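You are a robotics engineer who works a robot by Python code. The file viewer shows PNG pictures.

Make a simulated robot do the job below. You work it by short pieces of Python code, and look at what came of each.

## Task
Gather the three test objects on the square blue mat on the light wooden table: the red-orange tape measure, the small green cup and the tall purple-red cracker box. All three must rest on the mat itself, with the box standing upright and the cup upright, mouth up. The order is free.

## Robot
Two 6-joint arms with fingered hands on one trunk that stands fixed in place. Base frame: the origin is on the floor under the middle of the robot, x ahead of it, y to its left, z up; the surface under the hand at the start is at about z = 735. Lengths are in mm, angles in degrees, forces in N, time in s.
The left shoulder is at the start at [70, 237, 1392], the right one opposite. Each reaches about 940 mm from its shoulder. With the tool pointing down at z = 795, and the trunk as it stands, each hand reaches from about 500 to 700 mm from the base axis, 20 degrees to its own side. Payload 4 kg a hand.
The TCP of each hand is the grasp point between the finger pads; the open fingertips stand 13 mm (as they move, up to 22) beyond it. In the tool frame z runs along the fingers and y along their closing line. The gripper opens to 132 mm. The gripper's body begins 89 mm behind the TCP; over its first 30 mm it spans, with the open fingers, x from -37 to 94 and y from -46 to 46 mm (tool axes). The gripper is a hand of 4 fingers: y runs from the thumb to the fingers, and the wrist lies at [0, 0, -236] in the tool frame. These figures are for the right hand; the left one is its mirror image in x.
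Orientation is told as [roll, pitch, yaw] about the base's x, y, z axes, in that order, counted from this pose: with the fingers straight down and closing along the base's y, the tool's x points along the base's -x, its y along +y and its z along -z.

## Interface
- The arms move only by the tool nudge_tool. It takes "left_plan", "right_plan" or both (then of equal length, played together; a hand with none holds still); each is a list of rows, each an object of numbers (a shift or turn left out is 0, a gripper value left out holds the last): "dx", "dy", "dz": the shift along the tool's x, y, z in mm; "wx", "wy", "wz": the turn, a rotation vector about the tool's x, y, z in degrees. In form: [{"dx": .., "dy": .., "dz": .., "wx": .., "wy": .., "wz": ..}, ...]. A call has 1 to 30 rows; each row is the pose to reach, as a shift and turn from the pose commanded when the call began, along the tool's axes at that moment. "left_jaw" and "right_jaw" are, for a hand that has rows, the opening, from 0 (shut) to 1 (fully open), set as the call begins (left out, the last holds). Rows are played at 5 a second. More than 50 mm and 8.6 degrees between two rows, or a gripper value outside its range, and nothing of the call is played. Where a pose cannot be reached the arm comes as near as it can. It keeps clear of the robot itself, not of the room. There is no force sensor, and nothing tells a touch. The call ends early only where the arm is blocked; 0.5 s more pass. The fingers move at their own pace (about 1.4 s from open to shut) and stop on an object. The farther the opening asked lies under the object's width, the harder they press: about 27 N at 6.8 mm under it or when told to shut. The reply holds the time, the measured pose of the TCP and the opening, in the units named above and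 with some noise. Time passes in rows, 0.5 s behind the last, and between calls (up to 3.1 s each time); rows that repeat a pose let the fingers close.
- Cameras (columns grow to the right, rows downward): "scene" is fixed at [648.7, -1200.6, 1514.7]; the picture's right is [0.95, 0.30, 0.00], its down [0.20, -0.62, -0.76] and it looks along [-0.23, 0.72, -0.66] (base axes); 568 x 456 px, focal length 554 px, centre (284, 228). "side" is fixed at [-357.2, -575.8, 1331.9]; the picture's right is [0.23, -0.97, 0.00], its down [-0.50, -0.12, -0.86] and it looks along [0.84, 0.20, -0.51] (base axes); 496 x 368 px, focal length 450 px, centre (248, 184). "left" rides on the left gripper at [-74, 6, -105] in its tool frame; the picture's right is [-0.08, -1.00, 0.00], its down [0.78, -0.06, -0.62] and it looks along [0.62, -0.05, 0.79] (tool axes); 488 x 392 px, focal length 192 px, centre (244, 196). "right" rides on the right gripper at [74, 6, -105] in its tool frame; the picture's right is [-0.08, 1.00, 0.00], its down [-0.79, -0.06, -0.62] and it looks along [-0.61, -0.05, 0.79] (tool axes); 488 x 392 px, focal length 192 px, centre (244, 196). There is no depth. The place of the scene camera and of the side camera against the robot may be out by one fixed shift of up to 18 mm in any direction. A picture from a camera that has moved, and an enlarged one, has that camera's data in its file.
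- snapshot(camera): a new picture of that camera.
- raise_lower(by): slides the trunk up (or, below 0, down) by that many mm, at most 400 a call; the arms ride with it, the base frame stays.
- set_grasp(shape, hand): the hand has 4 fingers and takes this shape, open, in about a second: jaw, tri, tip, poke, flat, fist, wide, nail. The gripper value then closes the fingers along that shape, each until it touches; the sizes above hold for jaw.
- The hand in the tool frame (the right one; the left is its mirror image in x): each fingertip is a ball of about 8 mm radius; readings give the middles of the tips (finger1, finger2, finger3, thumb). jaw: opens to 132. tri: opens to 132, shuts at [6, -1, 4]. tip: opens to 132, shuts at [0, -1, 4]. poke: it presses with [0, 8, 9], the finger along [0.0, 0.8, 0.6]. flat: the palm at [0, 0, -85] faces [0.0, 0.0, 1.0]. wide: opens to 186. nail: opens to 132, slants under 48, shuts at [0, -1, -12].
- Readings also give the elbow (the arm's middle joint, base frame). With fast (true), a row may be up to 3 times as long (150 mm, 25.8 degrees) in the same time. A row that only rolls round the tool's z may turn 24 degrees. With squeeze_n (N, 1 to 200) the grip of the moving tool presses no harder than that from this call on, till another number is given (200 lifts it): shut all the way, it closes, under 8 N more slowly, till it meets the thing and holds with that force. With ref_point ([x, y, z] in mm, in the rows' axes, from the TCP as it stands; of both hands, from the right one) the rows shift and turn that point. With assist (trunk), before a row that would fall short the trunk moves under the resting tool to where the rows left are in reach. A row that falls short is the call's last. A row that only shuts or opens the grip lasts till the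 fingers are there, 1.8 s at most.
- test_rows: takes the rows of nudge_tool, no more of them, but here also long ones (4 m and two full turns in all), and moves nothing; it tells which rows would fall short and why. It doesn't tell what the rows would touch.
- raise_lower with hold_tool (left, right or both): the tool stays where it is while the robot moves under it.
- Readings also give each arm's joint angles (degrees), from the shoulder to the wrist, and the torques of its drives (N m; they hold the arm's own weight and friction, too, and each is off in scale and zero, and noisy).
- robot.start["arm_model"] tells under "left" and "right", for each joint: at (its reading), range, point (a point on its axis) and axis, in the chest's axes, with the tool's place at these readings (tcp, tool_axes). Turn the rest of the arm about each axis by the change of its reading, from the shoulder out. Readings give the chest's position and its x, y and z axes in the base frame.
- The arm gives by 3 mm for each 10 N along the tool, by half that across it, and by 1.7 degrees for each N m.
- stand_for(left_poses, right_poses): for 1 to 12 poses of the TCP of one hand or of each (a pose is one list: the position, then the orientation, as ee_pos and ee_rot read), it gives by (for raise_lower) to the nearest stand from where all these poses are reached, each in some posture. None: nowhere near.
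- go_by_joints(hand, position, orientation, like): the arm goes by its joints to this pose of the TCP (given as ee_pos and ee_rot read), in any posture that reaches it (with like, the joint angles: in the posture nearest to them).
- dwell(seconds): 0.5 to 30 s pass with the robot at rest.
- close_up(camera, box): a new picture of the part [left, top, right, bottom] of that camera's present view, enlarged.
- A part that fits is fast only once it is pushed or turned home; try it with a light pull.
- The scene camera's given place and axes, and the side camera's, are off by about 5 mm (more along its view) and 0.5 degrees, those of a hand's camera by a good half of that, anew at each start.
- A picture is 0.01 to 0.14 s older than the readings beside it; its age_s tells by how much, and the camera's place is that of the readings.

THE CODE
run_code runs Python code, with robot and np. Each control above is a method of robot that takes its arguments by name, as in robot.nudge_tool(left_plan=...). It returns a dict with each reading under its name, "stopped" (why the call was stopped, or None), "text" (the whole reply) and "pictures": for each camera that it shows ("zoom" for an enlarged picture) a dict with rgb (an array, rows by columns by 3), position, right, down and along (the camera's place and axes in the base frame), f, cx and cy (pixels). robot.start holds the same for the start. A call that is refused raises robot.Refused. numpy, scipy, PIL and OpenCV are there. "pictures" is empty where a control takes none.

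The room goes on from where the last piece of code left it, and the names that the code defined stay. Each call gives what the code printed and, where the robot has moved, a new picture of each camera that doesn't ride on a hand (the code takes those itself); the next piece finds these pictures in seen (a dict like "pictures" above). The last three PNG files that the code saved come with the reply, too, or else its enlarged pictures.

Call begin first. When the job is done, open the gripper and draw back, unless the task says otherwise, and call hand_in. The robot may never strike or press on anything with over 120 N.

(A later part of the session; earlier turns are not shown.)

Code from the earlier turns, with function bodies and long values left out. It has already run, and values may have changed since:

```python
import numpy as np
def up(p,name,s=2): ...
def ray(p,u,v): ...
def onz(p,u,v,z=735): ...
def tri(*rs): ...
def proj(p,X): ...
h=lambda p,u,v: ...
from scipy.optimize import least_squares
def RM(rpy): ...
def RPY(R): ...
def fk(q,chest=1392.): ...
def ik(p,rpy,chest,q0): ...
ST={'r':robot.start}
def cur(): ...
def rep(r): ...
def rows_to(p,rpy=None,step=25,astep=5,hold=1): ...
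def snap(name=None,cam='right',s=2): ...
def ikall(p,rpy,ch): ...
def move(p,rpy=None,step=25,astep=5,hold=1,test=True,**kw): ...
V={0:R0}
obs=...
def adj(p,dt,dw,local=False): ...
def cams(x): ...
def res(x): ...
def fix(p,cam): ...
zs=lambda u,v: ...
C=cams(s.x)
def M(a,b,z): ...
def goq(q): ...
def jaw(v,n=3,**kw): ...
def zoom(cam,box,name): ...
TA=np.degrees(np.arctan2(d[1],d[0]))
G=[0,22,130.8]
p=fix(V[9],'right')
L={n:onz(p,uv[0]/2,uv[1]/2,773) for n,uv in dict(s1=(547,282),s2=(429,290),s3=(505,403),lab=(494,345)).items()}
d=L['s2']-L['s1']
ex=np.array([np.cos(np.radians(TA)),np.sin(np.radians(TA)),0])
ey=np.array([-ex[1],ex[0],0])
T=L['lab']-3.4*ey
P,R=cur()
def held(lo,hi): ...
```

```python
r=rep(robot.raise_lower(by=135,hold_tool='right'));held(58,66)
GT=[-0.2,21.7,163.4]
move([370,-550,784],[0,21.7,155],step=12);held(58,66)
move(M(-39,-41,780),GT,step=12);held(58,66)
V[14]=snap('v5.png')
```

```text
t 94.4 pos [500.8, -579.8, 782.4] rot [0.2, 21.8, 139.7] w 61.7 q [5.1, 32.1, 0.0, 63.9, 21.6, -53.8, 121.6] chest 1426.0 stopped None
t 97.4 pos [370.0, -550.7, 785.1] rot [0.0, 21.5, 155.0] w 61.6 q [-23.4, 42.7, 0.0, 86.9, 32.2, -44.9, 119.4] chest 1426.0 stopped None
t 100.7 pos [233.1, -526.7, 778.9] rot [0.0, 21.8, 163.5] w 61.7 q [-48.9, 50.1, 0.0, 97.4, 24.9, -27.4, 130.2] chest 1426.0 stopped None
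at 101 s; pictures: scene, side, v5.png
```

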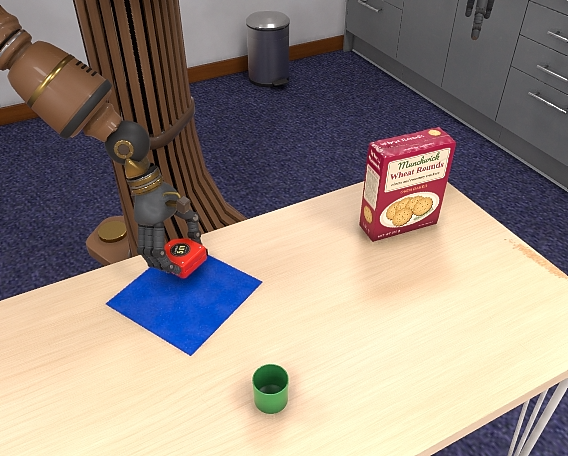

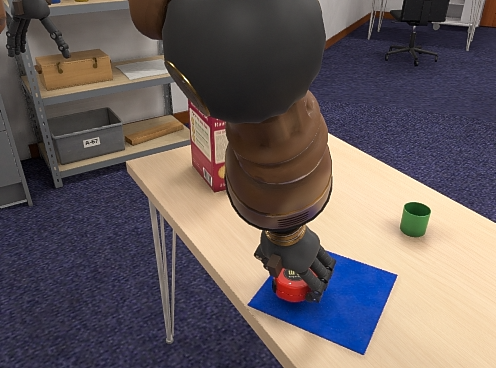

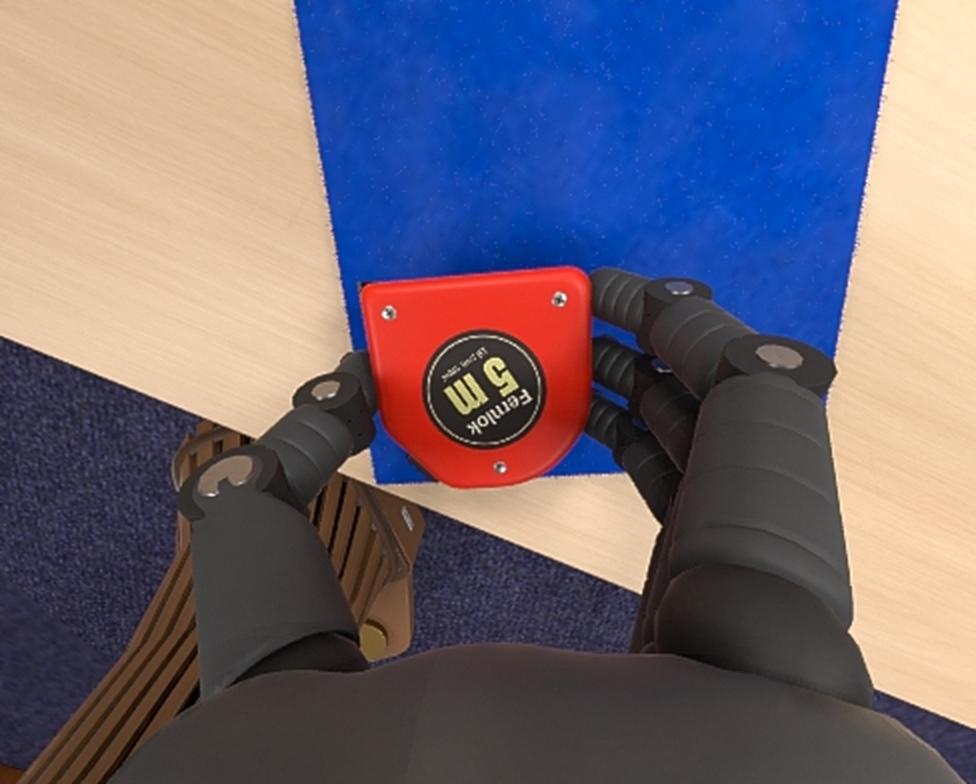

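```python
move(M(-38,-41,767),GT,step=5);held(58,66)
move(M(-38,-41,761.5),GT,step=3,hold=2);held(58,66)
V[15]=snap('v5.png')
jaw(95/132,n=4)
P,R=cur()
move(P+[0,0,65],GT,step=12)
V[16]=snap('v6.png')
Z1=zoom('scene',[95,215,275,360],'z1.png')
```

```text
t 102.0 pos [236.1, -528.8, 767.7] rot [-0.1, 21.8, 163.4] w 61.7 q [-46.3, 47.6, 0.0, 94.6, 27.5, -27.4, 124.9] chest 1426.0 stopped None
t 103.4 pos [236.5, -528.9, 763.9] rot [-0.3, 21.8, 163.3] w 61.9 q [-45.5, 46.9, 0.0, 93.6, 29.0, -27.3, 122.6] chest 1425.5 stopped None
t 105.4 pos [236.9, -528.7, 761.1] rot [-0.4, 21.5, 163.3] w 94.7 q [-45.1, 46.5, 0.0, 93.2, 29.5, -27.4, 121.7] chest 1425.4 stopped None
  tips [[22.7, 55.1, 4.7], [-0.4, 56.4, 5.1], [-22.6, 54.3, 4.2], [-0.6, -56.7, 4.9]]
t 107.3 pos [237.0, -529.0, 827.9] rot [0.0, 21.8, 163.6] w 94.7 q [-59.0, 64.9, 0.0, 105.9, 14.4, -26.4, 156.3] chest 1425.4 stopped None
at 107 s; pictures: scene, side, v5.png, v6.png, z1.png
```

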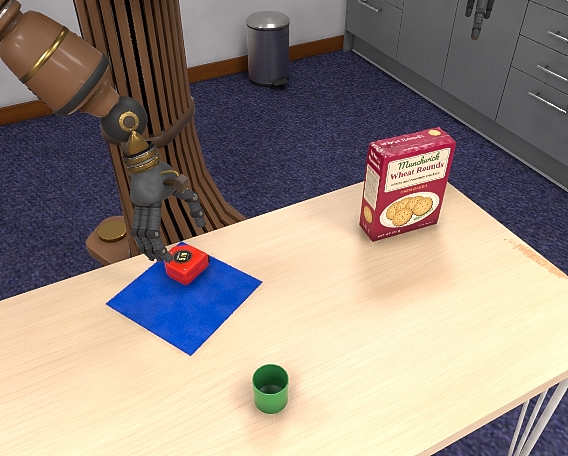

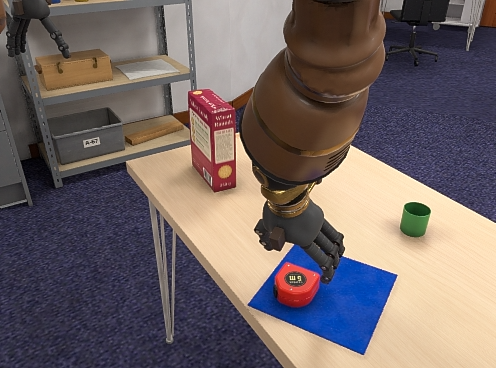

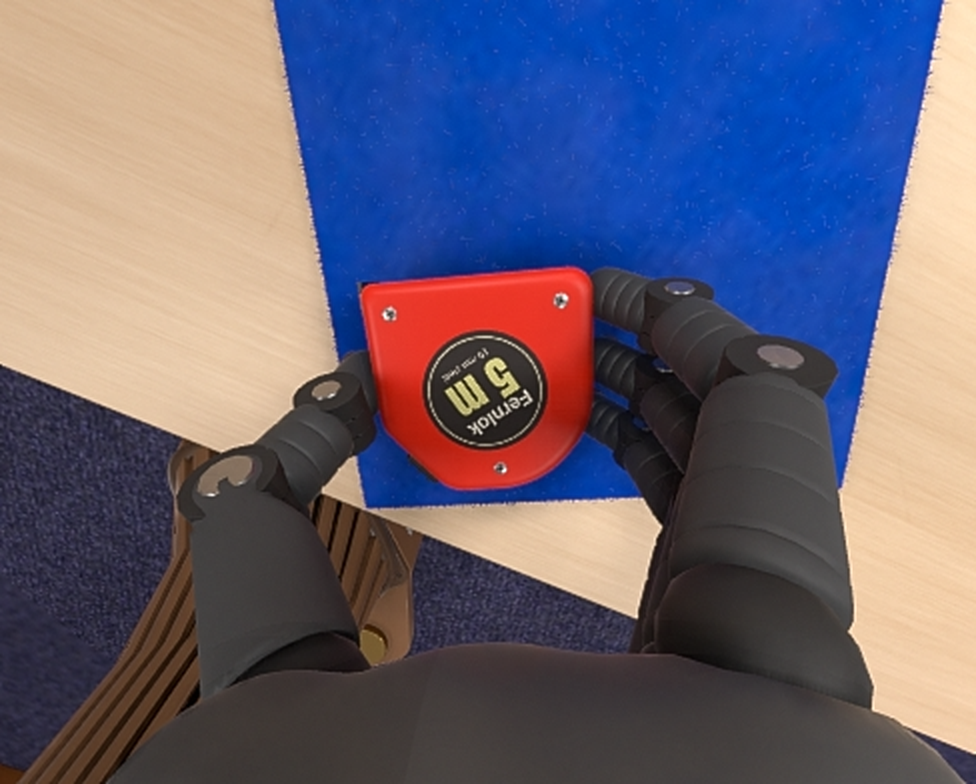

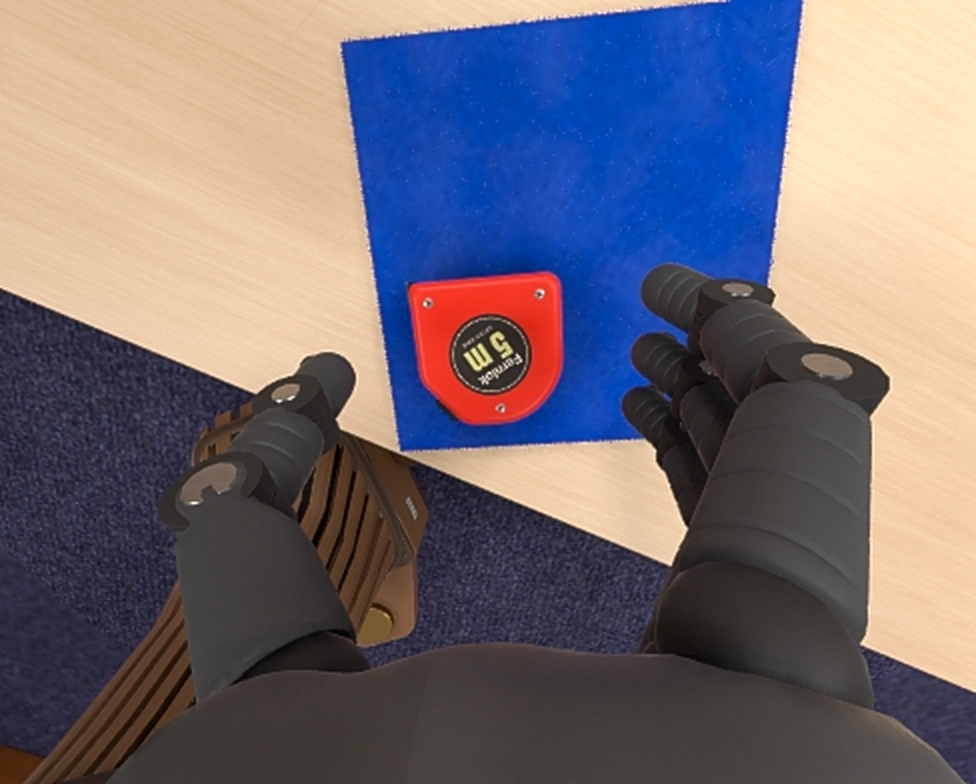

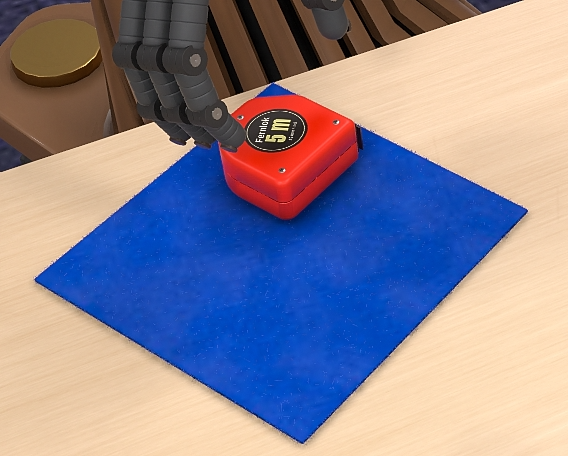

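```python
GC=[0,0,-106.6]
for p,rpy,ch in[([380,-590,880],[0,10,205],1425),([440,-670,970],GC,1425),([440,-670,860],GC,1315),([475,-730,960],GC,1315),([484,-746,770],GC,1185),([484,-746,790],GC,1185)]:
    print(p,ch,ikall(p,rpy,ch)[1])
move([380,-590,880],[0,10,205])
move([440,-670,970],GC)
rep(robot.raise_lower(by=-110))
move([475,-730,980],GC)
rep(robot.raise_lower(by=-130))
move([484,-746,835],GC)
V[17]=snap('v5.png')
```

```text
[380, -590, 880] 1425 (array([-21.7,  62.9,   0. ,  85.5,  70.4, -57.7,  57.9]), 0.0, array([  38.3, -555.7, 1262.2]))
[440, -670, 970] 1425 (array([  7.1,  58.7,   0. ,  69.5,  58.2, -86.3,  -0.8]), 0.0, array([ 123.6, -542.9, 1244.6]))
[440, -670, 860] 1315 (array([  7.1,  58.7,   0. ,  69.5,  58.2, -86.3,  -0.8]), 0.0, array([ 123.6, -542.9, 1134.6]))
[475, -730, 960] 1315 (array([ 29.6,  58.4,   0. ,  55.1,  48.4, -98.3, -12.9]), 0.0, array([ 189.6, -541.8, 1167.4]))
[484, -746, 770] 1185 (array([ 37.1,  52.4,   0. ,  39.1,  39.2, -90.1, -21.3]), 0.0, array([ 226.6, -520.4, 1029.7]))
[484, -746, 790] 1185 (array([ 36.6,  53.7,   0. ,  42.2,  40.3, -92.8, -20.1]), 0.0, array([ 221.5, -525.3, 1033.5]))
t 109.8 pos [379.8, -588.2, 878.5] rot [-0.3, 10.1, -154.7] w 94.7 q [-21.9, 62.8, 0.0, 85.5, 70.6, -57.4, 57.5] chest 1426.8 stopped None
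t 112.6 pos [439.7, -670.9, 971.2] rot [0.1, 0.1, -107.1] w 94.7 q [6.7, 59.0, 0.0, 69.7, 58.7, -86.0, -0.4] chest 1426.8 stopped None
t 114.4 pos [440.9, -670.6, 862.2] rot [0.1, 0.0, -107.2] w 94.7 q [6.7, 59.0, 0.0, 69.7, 58.6, -86.0, -0.3] chest 1317.0 stopped None
t 116.4 pos [474.7, -730.9, 980.4] rot [0.2, 0.1, -106.6] w 94.7 q [29.9, 59.7, 0.0, 56.7, 49.6, -100.1, -12.2] chest 1317.0 stopped None
t 118.5 pos [473.8, -731.1, 850.6] rot [0.0, 0.0, -106.1] w 94.7 q [29.8, 59.7, 0.0, 56.6, 49.6, -99.9, -12.7] chest 1188.3 stopped None
t 119.4 pos [485.2, -744.1, 834.3] rot [0.0, 0.1, -106.6] w 94.7 q [36.7, 56.1, 0.0, 47.3, 42.4, -97.8, -18.0] chest 1188.8 stopped None
at 119 s; pictures: scene, side, v5.png
```

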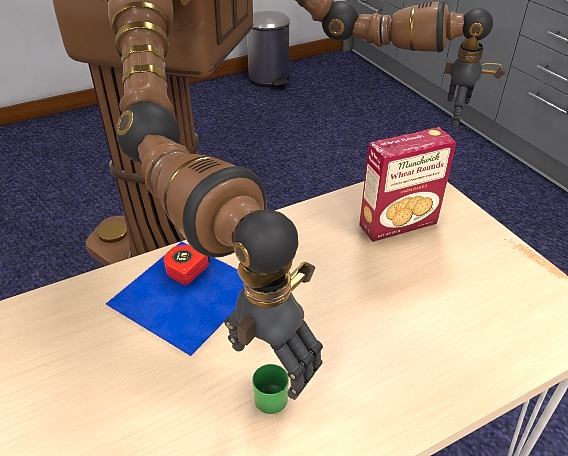

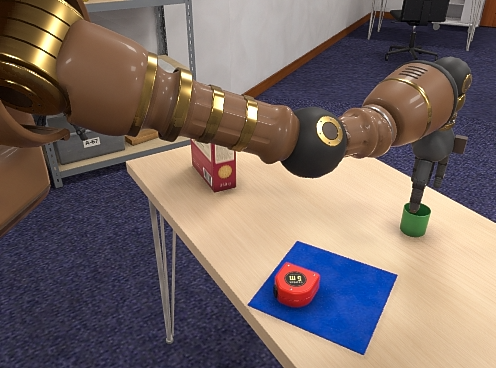

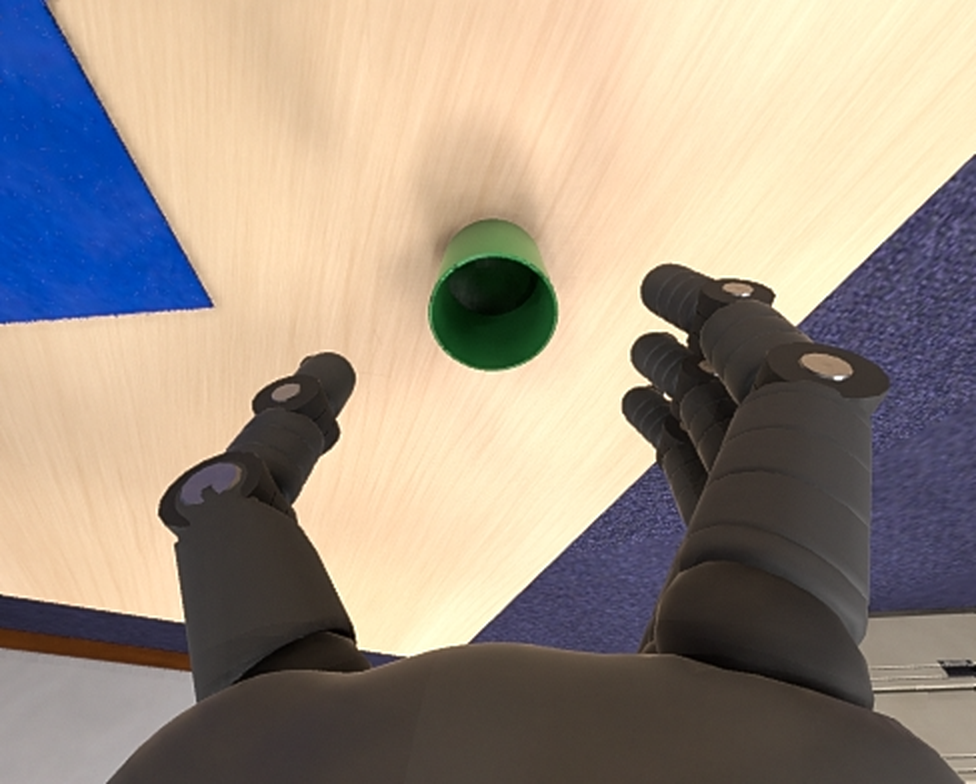

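```python
p=fix(V[17],'right')
pts=np.array([onz(p,u/2,v/2,792) for u,v in[(429,313),(558,313),(493,254),(493,371)]])
def circ(pts):
    s=least_squares(lambda x:np.linalg.norm(pts[:,:2]-x[:2],axis=1)-x[2],np.r_[pts[:,:2].mean(0),27]);return s.x
c=circ(pts);print(c,pts)
yt=RM(GC)[:,1]
T=np.array([c[0],c[1],768])+1.5*yt
move(T+[0,0,35],GC,step=12,hold=2)
move(T,GC,step=8,hold=2)
V[18]=snap('v5.png')
Z1=zoom('scene',[215,335,325,423],'z1.png')
Z2=zoom('side',[370,180,460,247],'z2.png')
```

```text
[ 485.8 -746.1   27.2] [[ 461.4 -733.9  792. ]
 [ 512.1 -753.5  792. ]
 [ 495.3 -720.6  792. ]
 [ 476.  -771.4  792. ]]
t 120.9 pos [487.5, -747.6, 803.5] rot [0.1, 0.0, -106.6] w 94.7 q [38.1, 53.8, 0.0, 41.8, 39.6, -93.6, -20.5] chest 1188.8 stopped None
t 122.8 pos [485.7, -747.6, 766.3] rot [0.1, 0.0, -106.6] w 94.7 q [38.5, 51.6, 0.0, 36.6, 37.9, -88.9, -22.4] chest 1188.8 stopped None
at 123 s; pictures: scene, side, v5.png, z1.png, z2.png
```

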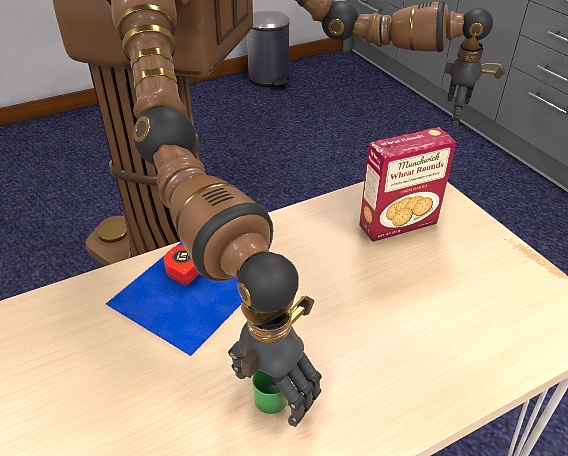

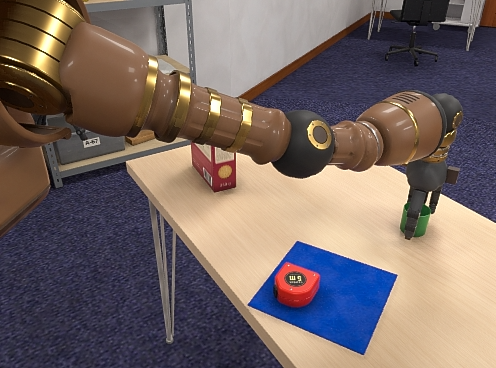

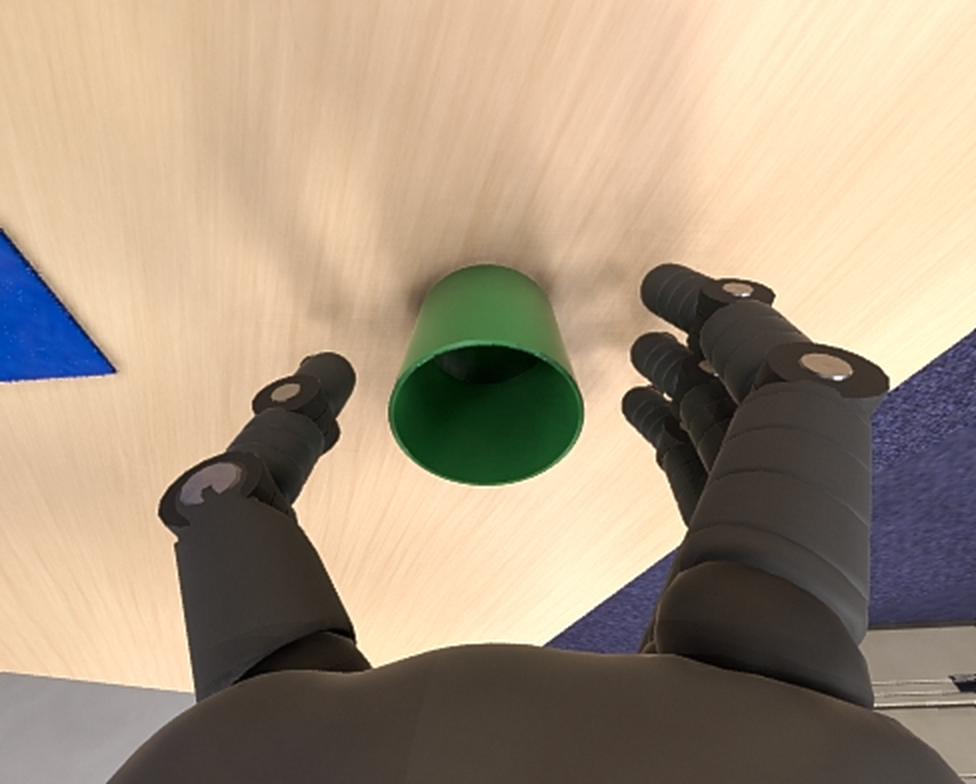

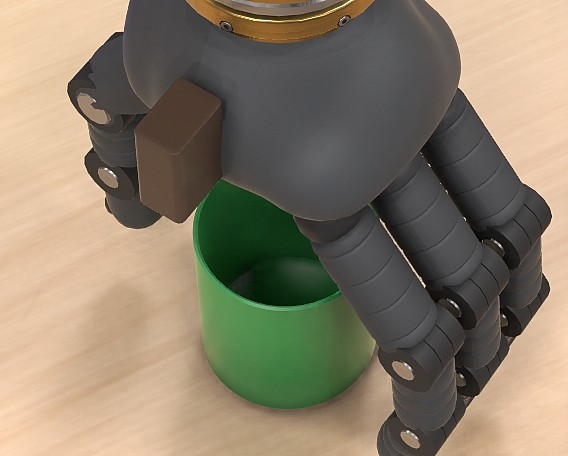

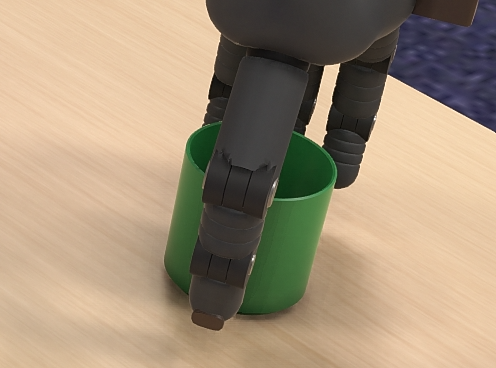

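```python
jaw(0,n=6,squeeze_n=10)
ZC=ST['r']['right_ee_pos'][2];GC2=ST['r']['right_ee_rot']
V[19]=snap('v5.png')
P,R=cur()
move(P+[0,0,18],GC,step=5);print(ST['r']['right_fingertips'])
rep(robot.dwell(seconds=2))
V[20]=snap('v6.png')
Z2=zoom('side',[370,175,460,242],'z2.png')
```

```text
t 126.1 pos [485.6, -747.8, 766.5] rot [0.1, 0.0, -106.6] w 43.6 q [38.5, 51.7, 0.0, 36.6, 37.9, -88.9, -22.4] chest 1188.8 stopped None
  tips [[23.2, 19.5, 4.8], [0.5, 28.9, 5.1], [-23.5, 19.2, 4.8], [0.0, -36.8, 3.6]]
t 127.7 pos [487.0, -748.0, 784.9] rot [0.1, 0.0, -106.6] w 43.2 q [37.7, 52.8, 0.0, 40.0, 39.2, -91.5, -21.1] chest 1188.8 stopped None
[[23.2, 19.5, 4.8], [0.5, 28.9, 5.1], [-23.5, 19.2, 4.8], [0.0, -36.8, 3.6]]
t 129.7 pos [487.1, -748.0, 784.7] rot [0.1, 0.0, -106.6] w 43.2 q [37.7, 52.8, 0.0, 39.9, 39.1, -91.5, -21.1] chest 1188.8 stopped None
at 130 s; pictures: scene, side, v5.png, v6.png, z2.png
```

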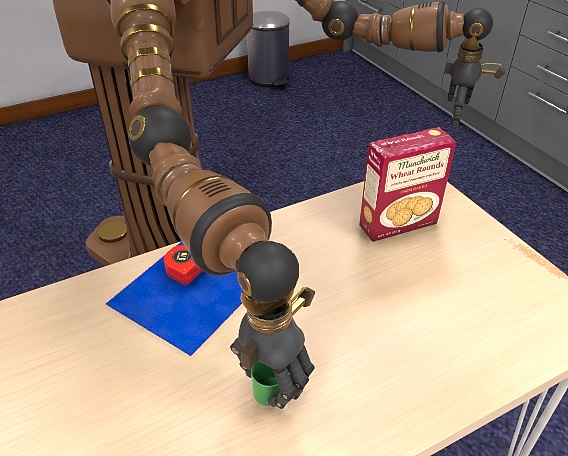

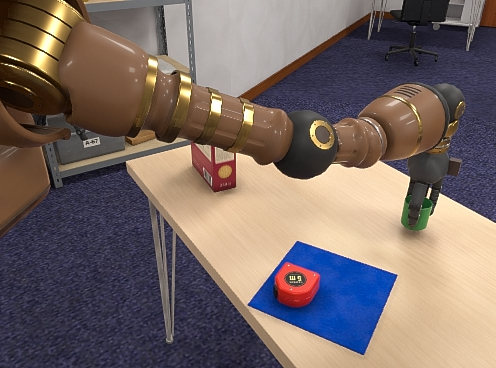

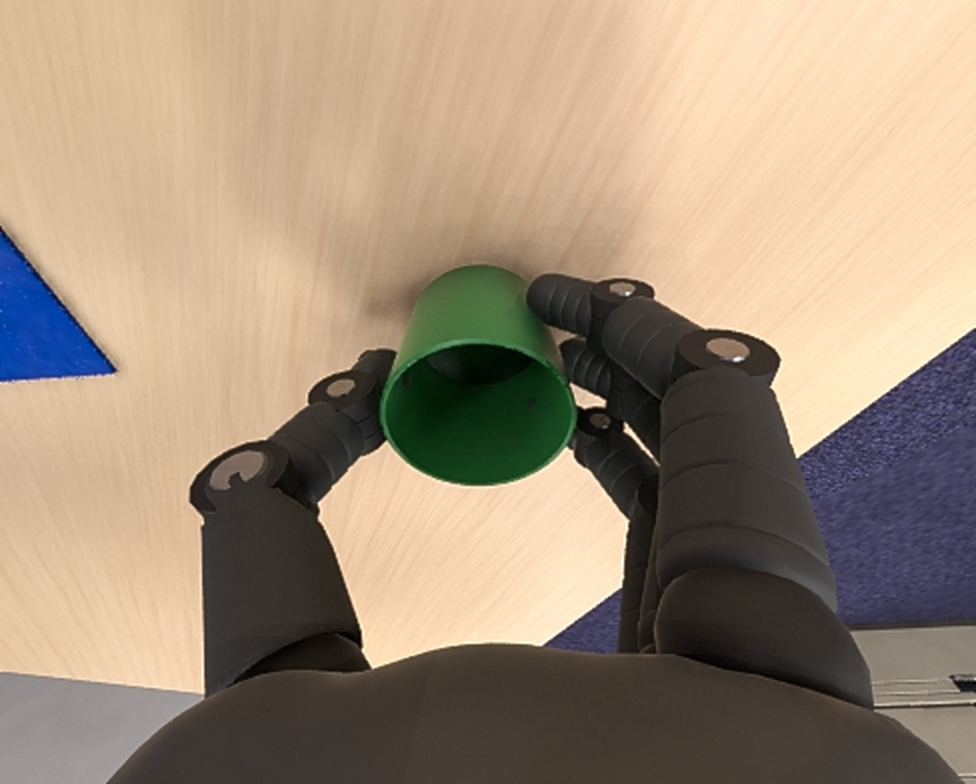

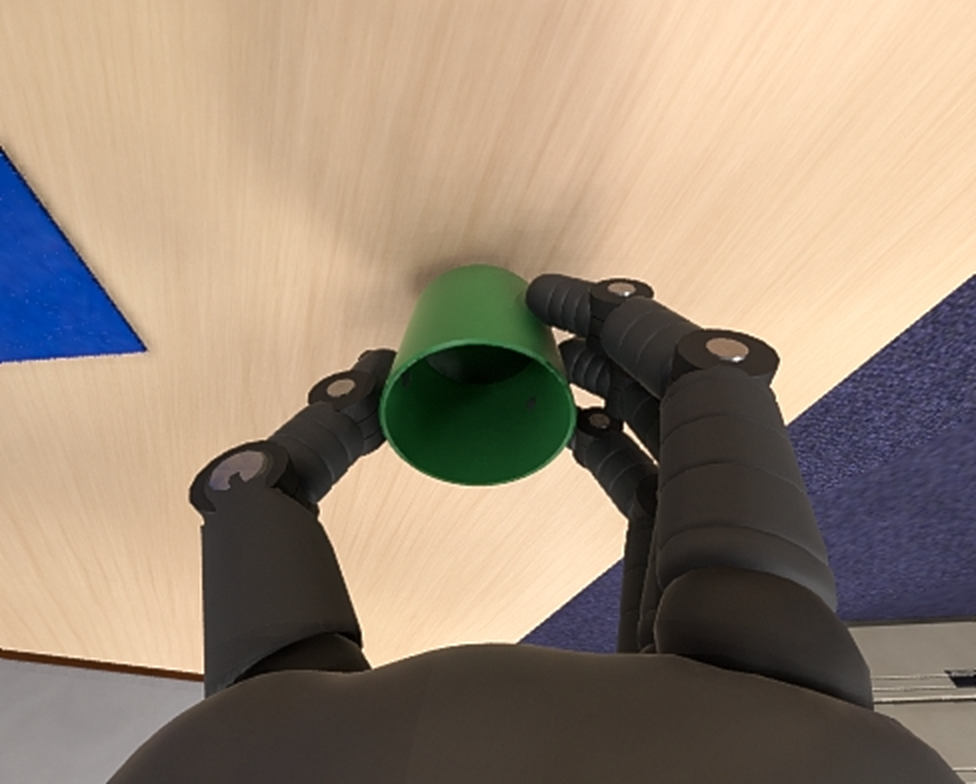

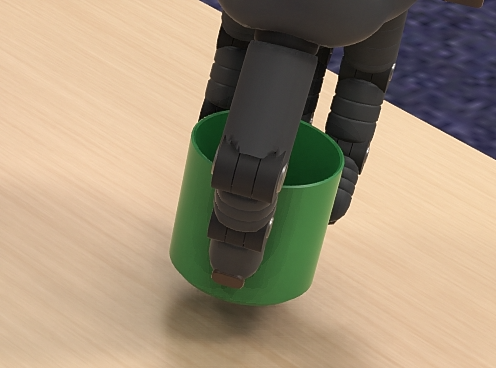

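```python
move([410,-695,788],GC,step=12);held(39,48)
rep(robot.raise_lower(by=140,hold_tool='right'));held(39,48)
move([335,-670,788],GC,step=12);held(39,48)
rep(robot.raise_lower(by=100,hold_tool='right'));held(39,48)
move(M(-39,48,786),GC,step=12);held(39,48)
V[21]=snap('v5.png')
```

```text
t 132.0 pos [408.7, -692.5, 787.8] rot [-0.5, -0.2, -106.6] w 42.9 q [-5.0, 73.7, 0.0, 75.3, 75.3, -81.5, 2.4] chest 1188.8 stopped None
t 134.9 pos [409.1, -694.5, 787.2] rot [-0.3, -0.4, -106.6] w 42.9 q [6.8, 53.2, 0.0, 57.4, 54.2, -77.4, -9.6] chest 1326.8 stopped None
t 137.1 pos [335.3, -667.3, 788.6] rot [-0.1, 0.1, -106.7] w 42.1 q [-21.1, 66.6, 0.0, 76.3, 72.3, -64.1, 2.5] chest 1326.9 stopped None
t 139.1 pos [335.2, -667.4, 787.3] rot [-0.2, 0.2, -106.7] w 42.1 q [-4.9, 48.8, 0.0, 56.3, 56.6, -64.4, -11.1] chest 1425.2 stopped None
t 142.4 pos [208.6, -612.3, 786.8] rot [-0.1, 0.2, -106.7] w 42.1 q [-40.3, 60.1, 0.0, 82.5, 66.4, -46.4, 7.5] chest 1425.1 stopped None
at 142 s; pictures: scene, side, v5.png
```

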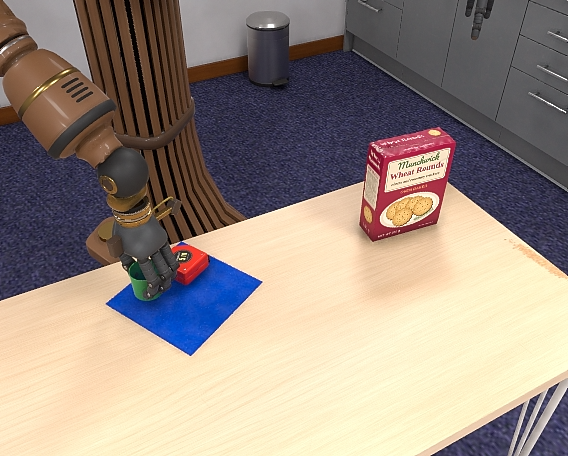

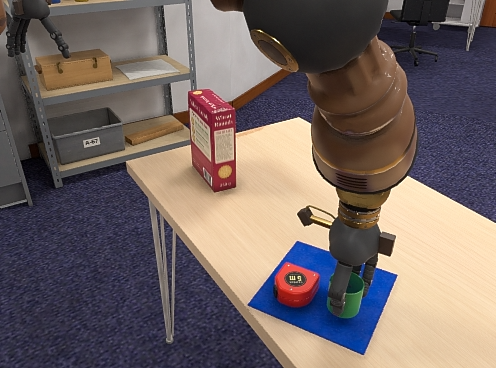

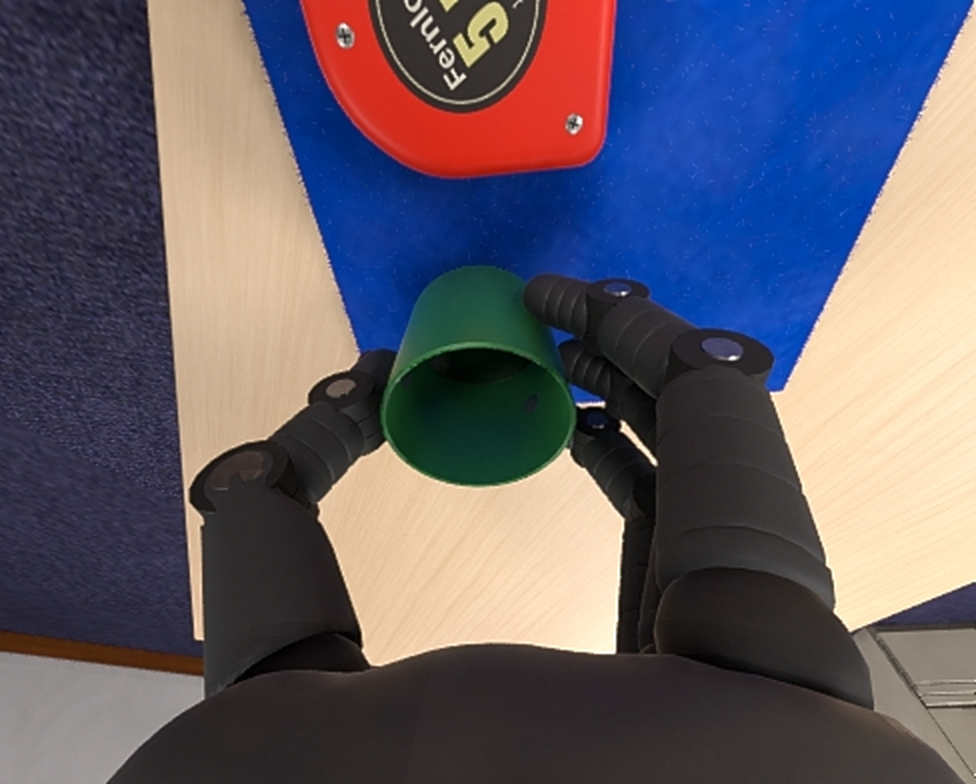

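```python
move(M(-39,47,774),GC,step=5);held(39,48)
move(M(-39,47,768.5),GC,step=3,hold=2);held(39,48)
V[22]=snap('v5.png')
jaw(88/132,n=4)
P,R=cur()
move(P+[0,0,65],GC,step=10)
V[23]=snap('v6.png')
Z2=zoom('side',[240,230,410,360],'z2.png')
```

```text
t 143.7 pos [209.1, -613.4, 773.8] rot [0.1, -0.2, -106.6] w 42.1 q [-37.3, 56.8, 0.0, 80.1, 63.7, -47.7, 5.7] chest 1425.1 stopped None
t 145.0 pos [211.6, -612.8, 768.7] rot [0.1, -0.2, -106.6] w 42.1 q [-35.8, 55.5, 0.0, 78.9, 62.8, -48.4, 4.6] chest 1425.2 stopped None
t 147.0 pos [211.5, -612.9, 768.4] rot [0.1, -0.2, -106.6] w 87.4 q [-35.8, 55.4, 0.0, 78.8, 62.8, -48.4, 4.5] chest 1425.1 stopped None
  tips [[23.0, 52.0, 5.1], [-0.6, 51.6, 5.4], [-22.7, 51.3, 5.4], [-0.5, -54.3, 2.7]]
t 149.1 pos [210.5, -612.7, 832.0] rot [0.2, 0.3, -106.6] w 87.5 q [-54.9, 76.2, 0.0, 90.3, 76.1, -34.8, 16.9] chest 1428.3 stopped None
at 149 s; pictures: scene, side, v5.png, v6.png, z2.png
```

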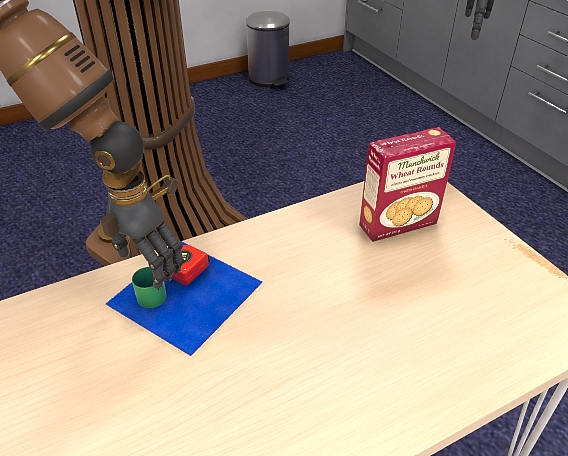

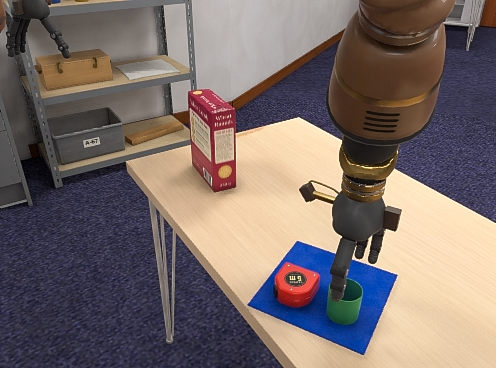

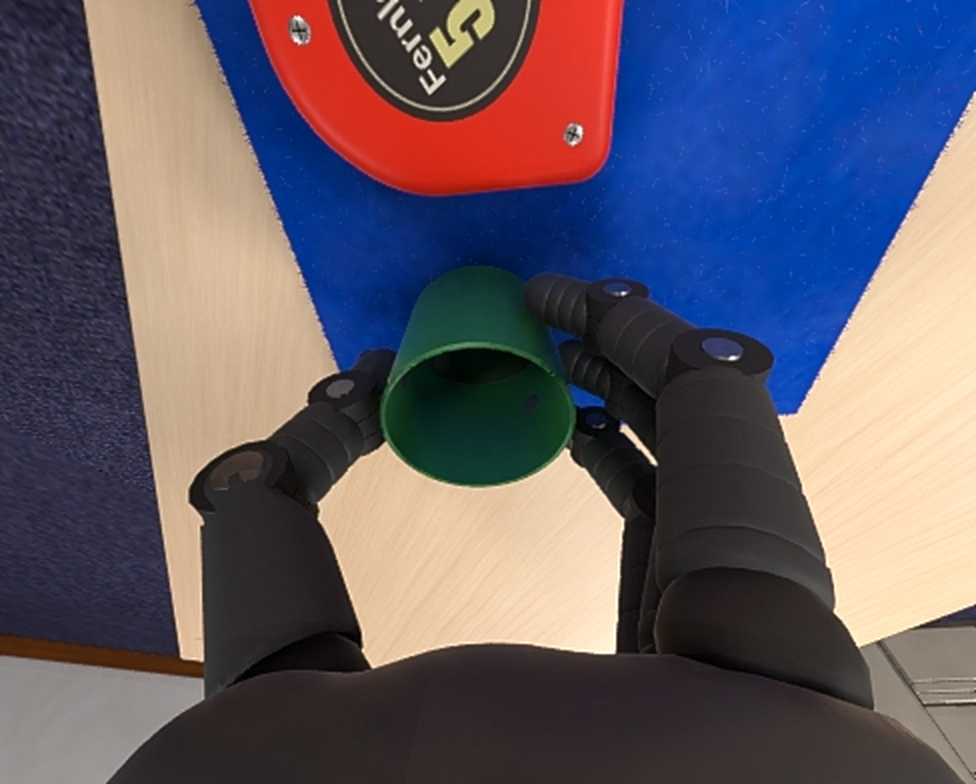

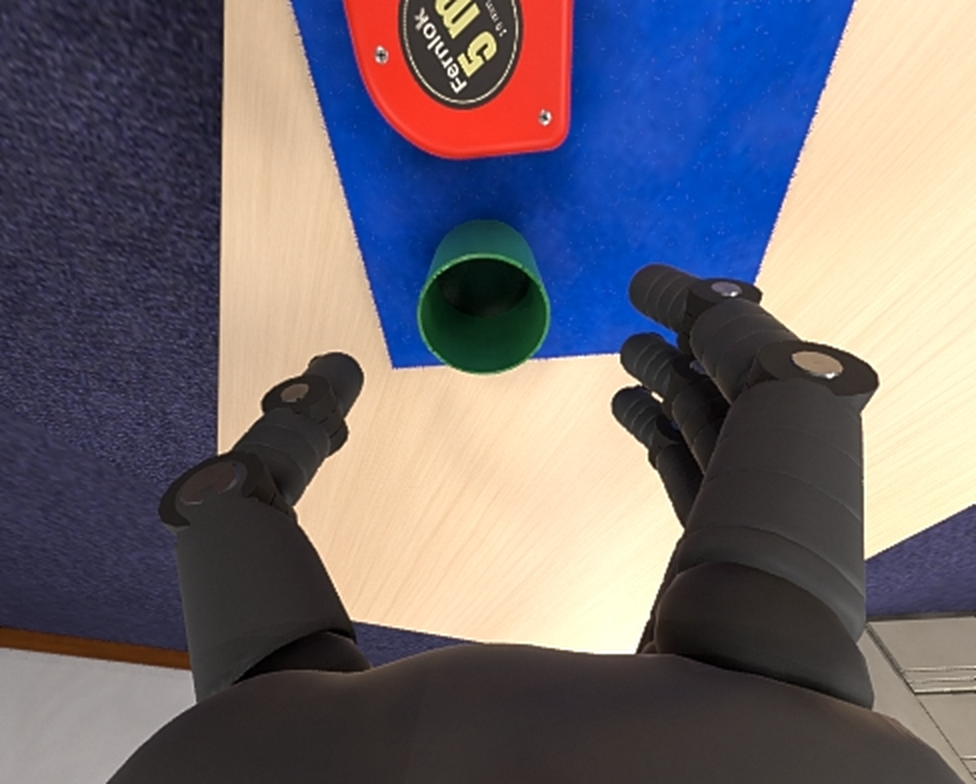

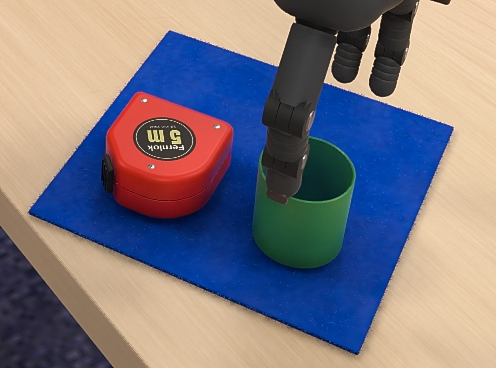

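```python
print(ST['r']['trunk travel left (down, up)'])
rep(robot.raise_lower(by=float(ST['r']['trunk travel left (down, up)'][1])-1))
GB=[0,0,-141]
move([380,-600,890],[0,0,-115])
move([500,-440,1030],[0,0,-130])
move([612.5,-259,1010],GB,right_jaw=110/132)
V[24]=snap('v5.png')
```

```text
[-910.0, 30.0]
t 150.2 pos [211.5, -614.3, 861.7] rot [0.4, 0.5, -106.6] w 87.5 q [-54.7, 76.0, 0.0, 90.2, 76.2, -35.0, 16.5] chest 1456.2 stopped None
t 152.6 pos [380.3, -598.1, 888.4] rot [-0.3, -0.2, -115.1] w 87.5 q [-9.0, 52.2, 0.0, 78.9, 53.9, -74.6, 16.0] chest 1456.2 stopped None
t 155.3 pos [500.0, -439.1, 1028.8] rot [0.2, -0.2, -129.9] w 87.5 q [13.1, 35.4, 0.0, 97.2, 36.3, -108.9, 44.1] chest 1456.2 stopped None
t 157.9 pos [611.6, -256.7, 1014.2] rot [-0.2, 0.2, -140.8] w 109.0 q [30.8, 2.8, 0.0, 78.9, 2.9, -109.7, 50.3] chest 1455.2 stopped None
at 158 s; pictures: scene, side, v5.png
```

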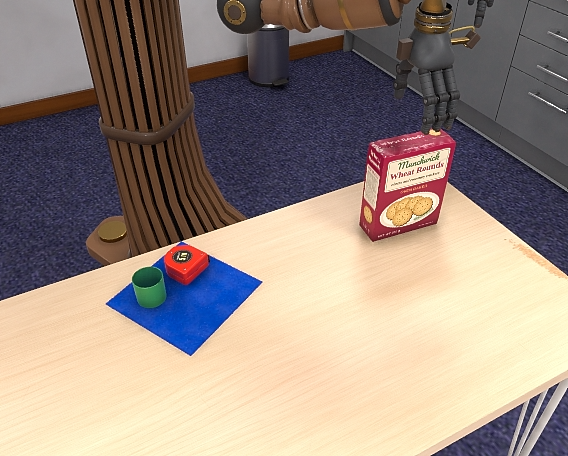

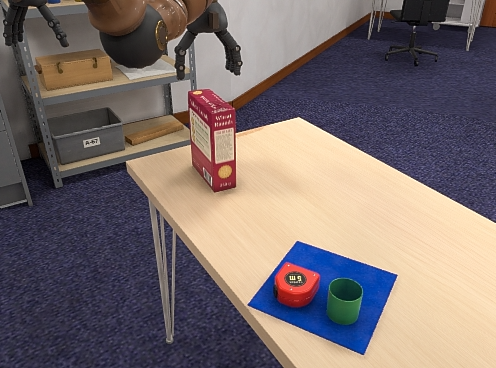

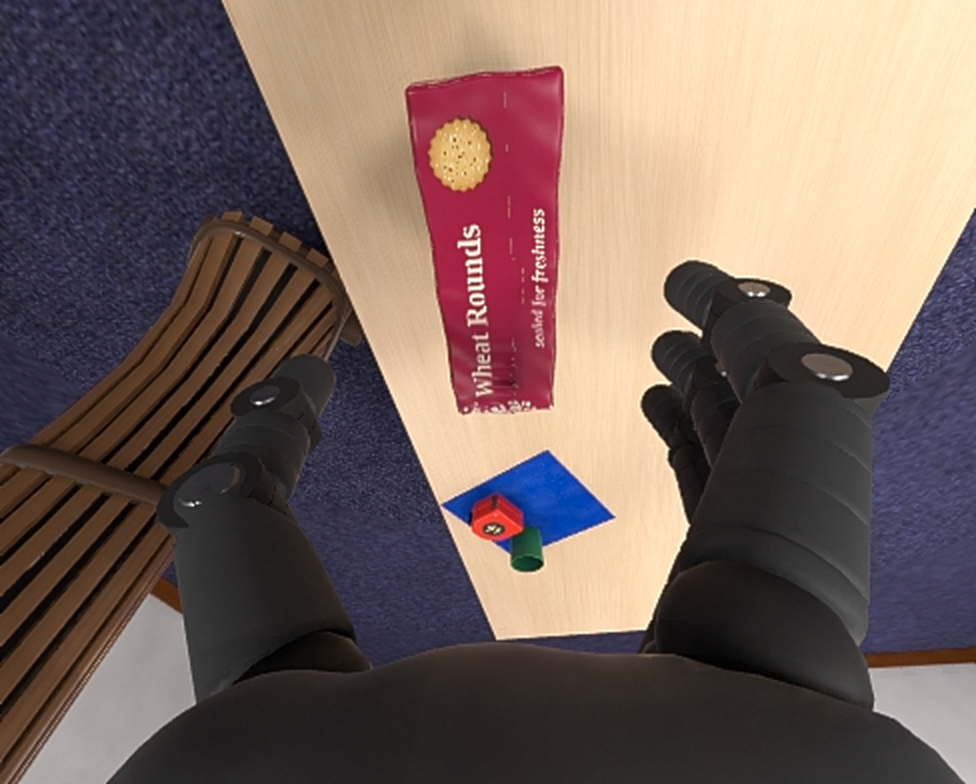

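```python
p=fix(V[24],'right')
K={}
for n,uv in dict(t4=(406,87),t3=(563,66),t1=(553,408),t2=(459,413)).items():
    K[n]=onz(p,uv[0]/2,uv[1]/2,945);print(n,K[n],tri(h(p,*uv),*[h(C[c],*w) for c,w in obs[n].items()]))
BC=np.mean(list(K.values()),0);d=K['t4']+K['t3']-K['t1']-K['t2'];BA=np.degrees(np.arctan2(d[1],d[0]));print(BC,BA,np.linalg.norm(d)/2,np.linalg.norm(K['t4']-K['t3']),np.linalg.norm(K['t1']-K['t2']))
GB=[0,0,BA-180]
T=BC+1.0*RM(GB)[:,1];T[2]=905
move(T+[0,0,62],GB,step=15,hold=2)
move(T,GB,step=10,hold=2)
V[25]=snap('v5.png')
Z1=zoom('scene',[335,70,485,190],'z1.png')
Z2=zoom('side',[150,55,280,151],'z2.png')
```

```text
t4 [ 659.2 -188.3  945. ] (array([ 658.6, -187.5,  945.6]), [1.1, 1.1, 1.0, 0.7])
t3 [ 695.4 -230.8  945. ] (array([ 693.1, -230.6,  942.2]), [2.6, 2.3, 0.5])
t1 [ 574.1 -329.8  945. ] (array([ 570.7, -330.1,  944.6]), [2.8, 3.1, 0.9])
t2 [ 538.7 -285.8  945. ] (array([ 535. , -286.5,  943.1]), [1.8, 1.9, 0.3])
[ 616.9 -258.7  945. ] 39.0897543734036 155.82750461154168 55.76826107939567 56.55014140144581
t 159.6 pos [617.2, -261.0, 964.2] rot [0.1, -0.1, -141.2] w 109.0 q [30.2, 2.8, 0.0, 71.2, 2.3, -101.4, 50.3] chest 1455.2 stopped None
t 161.7 pos [618.7, -260.6, 904.4] rot [0.1, -0.2, -140.7] w 109.0 q [30.0, 2.4, 0.0, 61.7, 2.0, -91.9, 49.6] chest 1455.2 stopped None
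at 162 s; pictures: scene, side, v5.png, z1.png, z2.png
```

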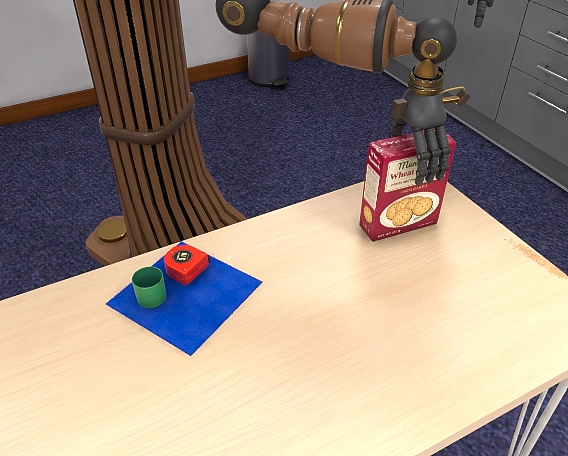

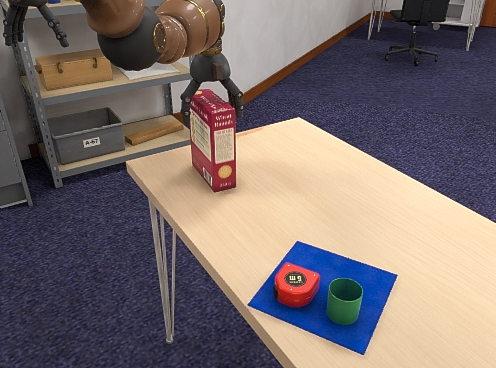

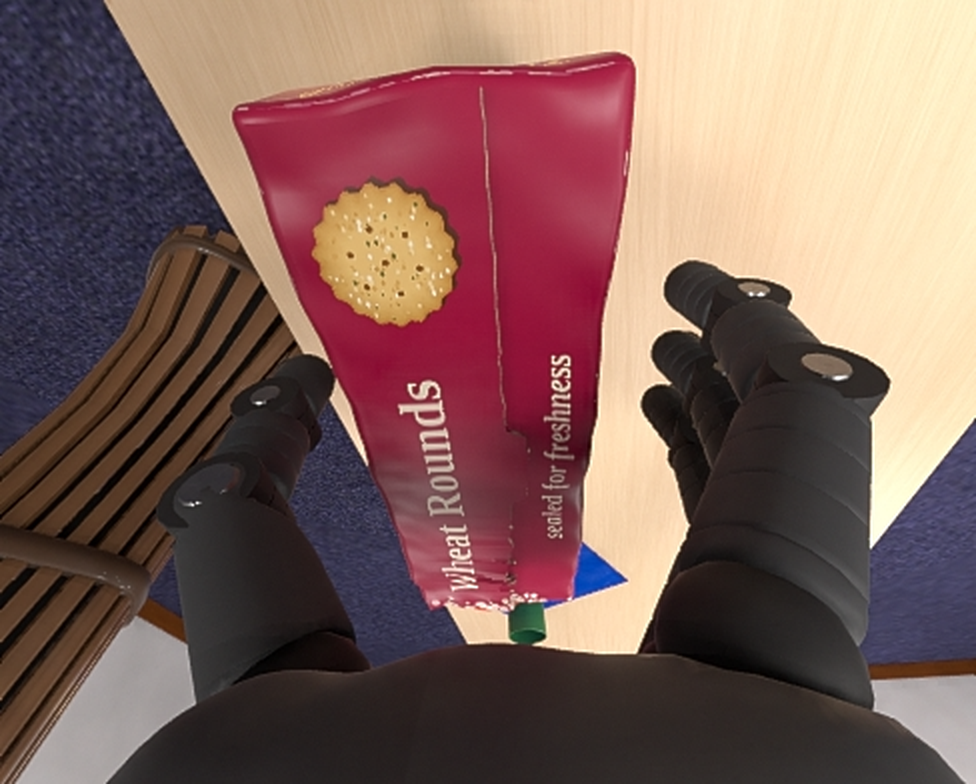

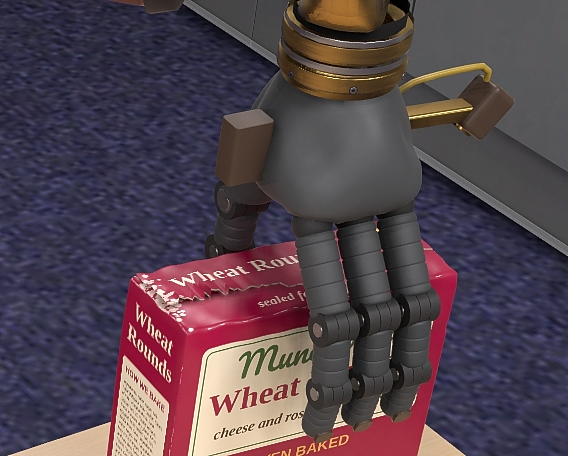

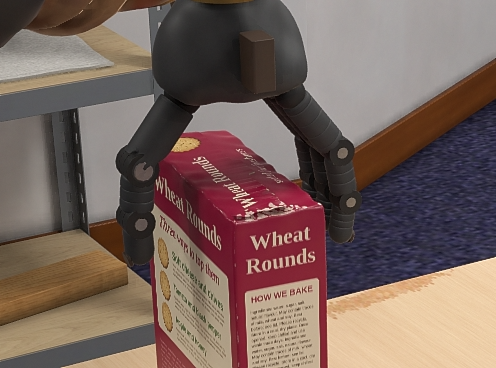

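```python
p25=fix(V[25],'right');P,R=cur()
o24=dict(t4=(406,87),t3=(563,66),t1=(553,408),t2=(459,413))
for n,uv in dict(t4=(234,112),t3=(635,58),t1=(574,598),t2=(427,608)).items():
    X,e=tri(h(p25,*uv),h(p,*o24[n]),*[h(C[c],*w) for c,w in obs[n].items() if c in('sc','sd')]);print(n,X,e,R.T@(X-P), R.T@(onz(p25,uv[0]/2,uv[1]/2,944)-P))
for uv in[(360,440),(593,440)]: print(R.T@(onz(p25,uv[0]/2,uv[1]/2,944)-P))
```

```text
t4 [ 658.5 -188.1  945.3] [1.0, 0.8, 0.6, 1.7] [ 76.5 -30.8 -41.2] [ 75.7 -30.8 -39.9]
t3 [ 693.5 -230.7  942.3] [0.9, 2.3, 2.7, 0.8] [ 76.6  24.3 -38.2] [ 77.   24.7 -39.8]
t1 [ 571.2 -330.4  944.5] [1.5, 2.2, 3.7, 0.9] [-81.1  24.  -39.7] [-80.9  25.4 -39.3]
t2 [ 534.9 -287.   943.7] [1.4, 2.2, 1.6, 0.8] [-81.7 -32.5 -39.1] [-84.4 -32.4 -39.4]
[ 10.3 -31.9 -39.7]
[  5.4  25.3 -39.6]
at 162 s; pictures: none, as the robot has not moved
```

```python
rep(robot.nudge_tool(right_plan=[{'dx':-2.5,'dy':-2}]*3,right_jaw=72/132))
jaw(0,n=5,squeeze_n=18)
ZB=ST['r']['right_ee_pos'][2];print(ST['r']['right_ee_rot'])
V[26]=snap('v5.png')
P,R=cur()
move(P+[0,0,16],GB,step=4);print(ST['r']['right_fingertips'])
rep(robot.dwell(seconds=3))
V[27]=snap('v6.png')
Z1=zoom('scene',[310,90,510,250],'z1.png')
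```

```text
t 162.8 pos [614.3, -261.7, 905.7] rot [0.1, -0.2, -140.7] w 77.3 q [29.3, 2.5, 0.0, 62.9, 2.1, -92.3, 49.6] chest 1455.2 stopped None
t 164.5 pos [614.2, -261.7, 905.3] rot [0.1, -0.2, -140.7] w 54.5 q [29.3, 2.5, 0.0, 62.9, 2.0, -92.2, 49.6] chest 1455.2 stopped None
  tips [[22.5, 34.1, 5.2], [-0.8, 34.1, 4.7], [-22.5, 33.9, 4.5], [0.9, -37.8, 2.9]]
[0.1, -0.2, -140.7]
t 166.2 pos [615.1, -261.8, 923.2] rot [-0.4, 0.0, -141.1] w 54.5 q [29.3, 2.7, 0.0, 65.8, 2.7, -95.3, 50.1] chest 1455.2 stopped None
[[22.5, 34.1, 5.2], [-0.8, 34.1, 4.7], [-22.5, 33.9, 4.5], [0.9, -37.8, 2.9]]
t 169.2 pos [615.1, -261.9, 923.1] rot [-0.4, 0.0, -141.1] w 54.5 q [29.3, 2.7, 0.0, 65.7, 2.7, -95.2, 50.1] chest 1455.2 stopped None
at 169 s; pictures: scene, side, v5.png, v6.png, z1.png
```

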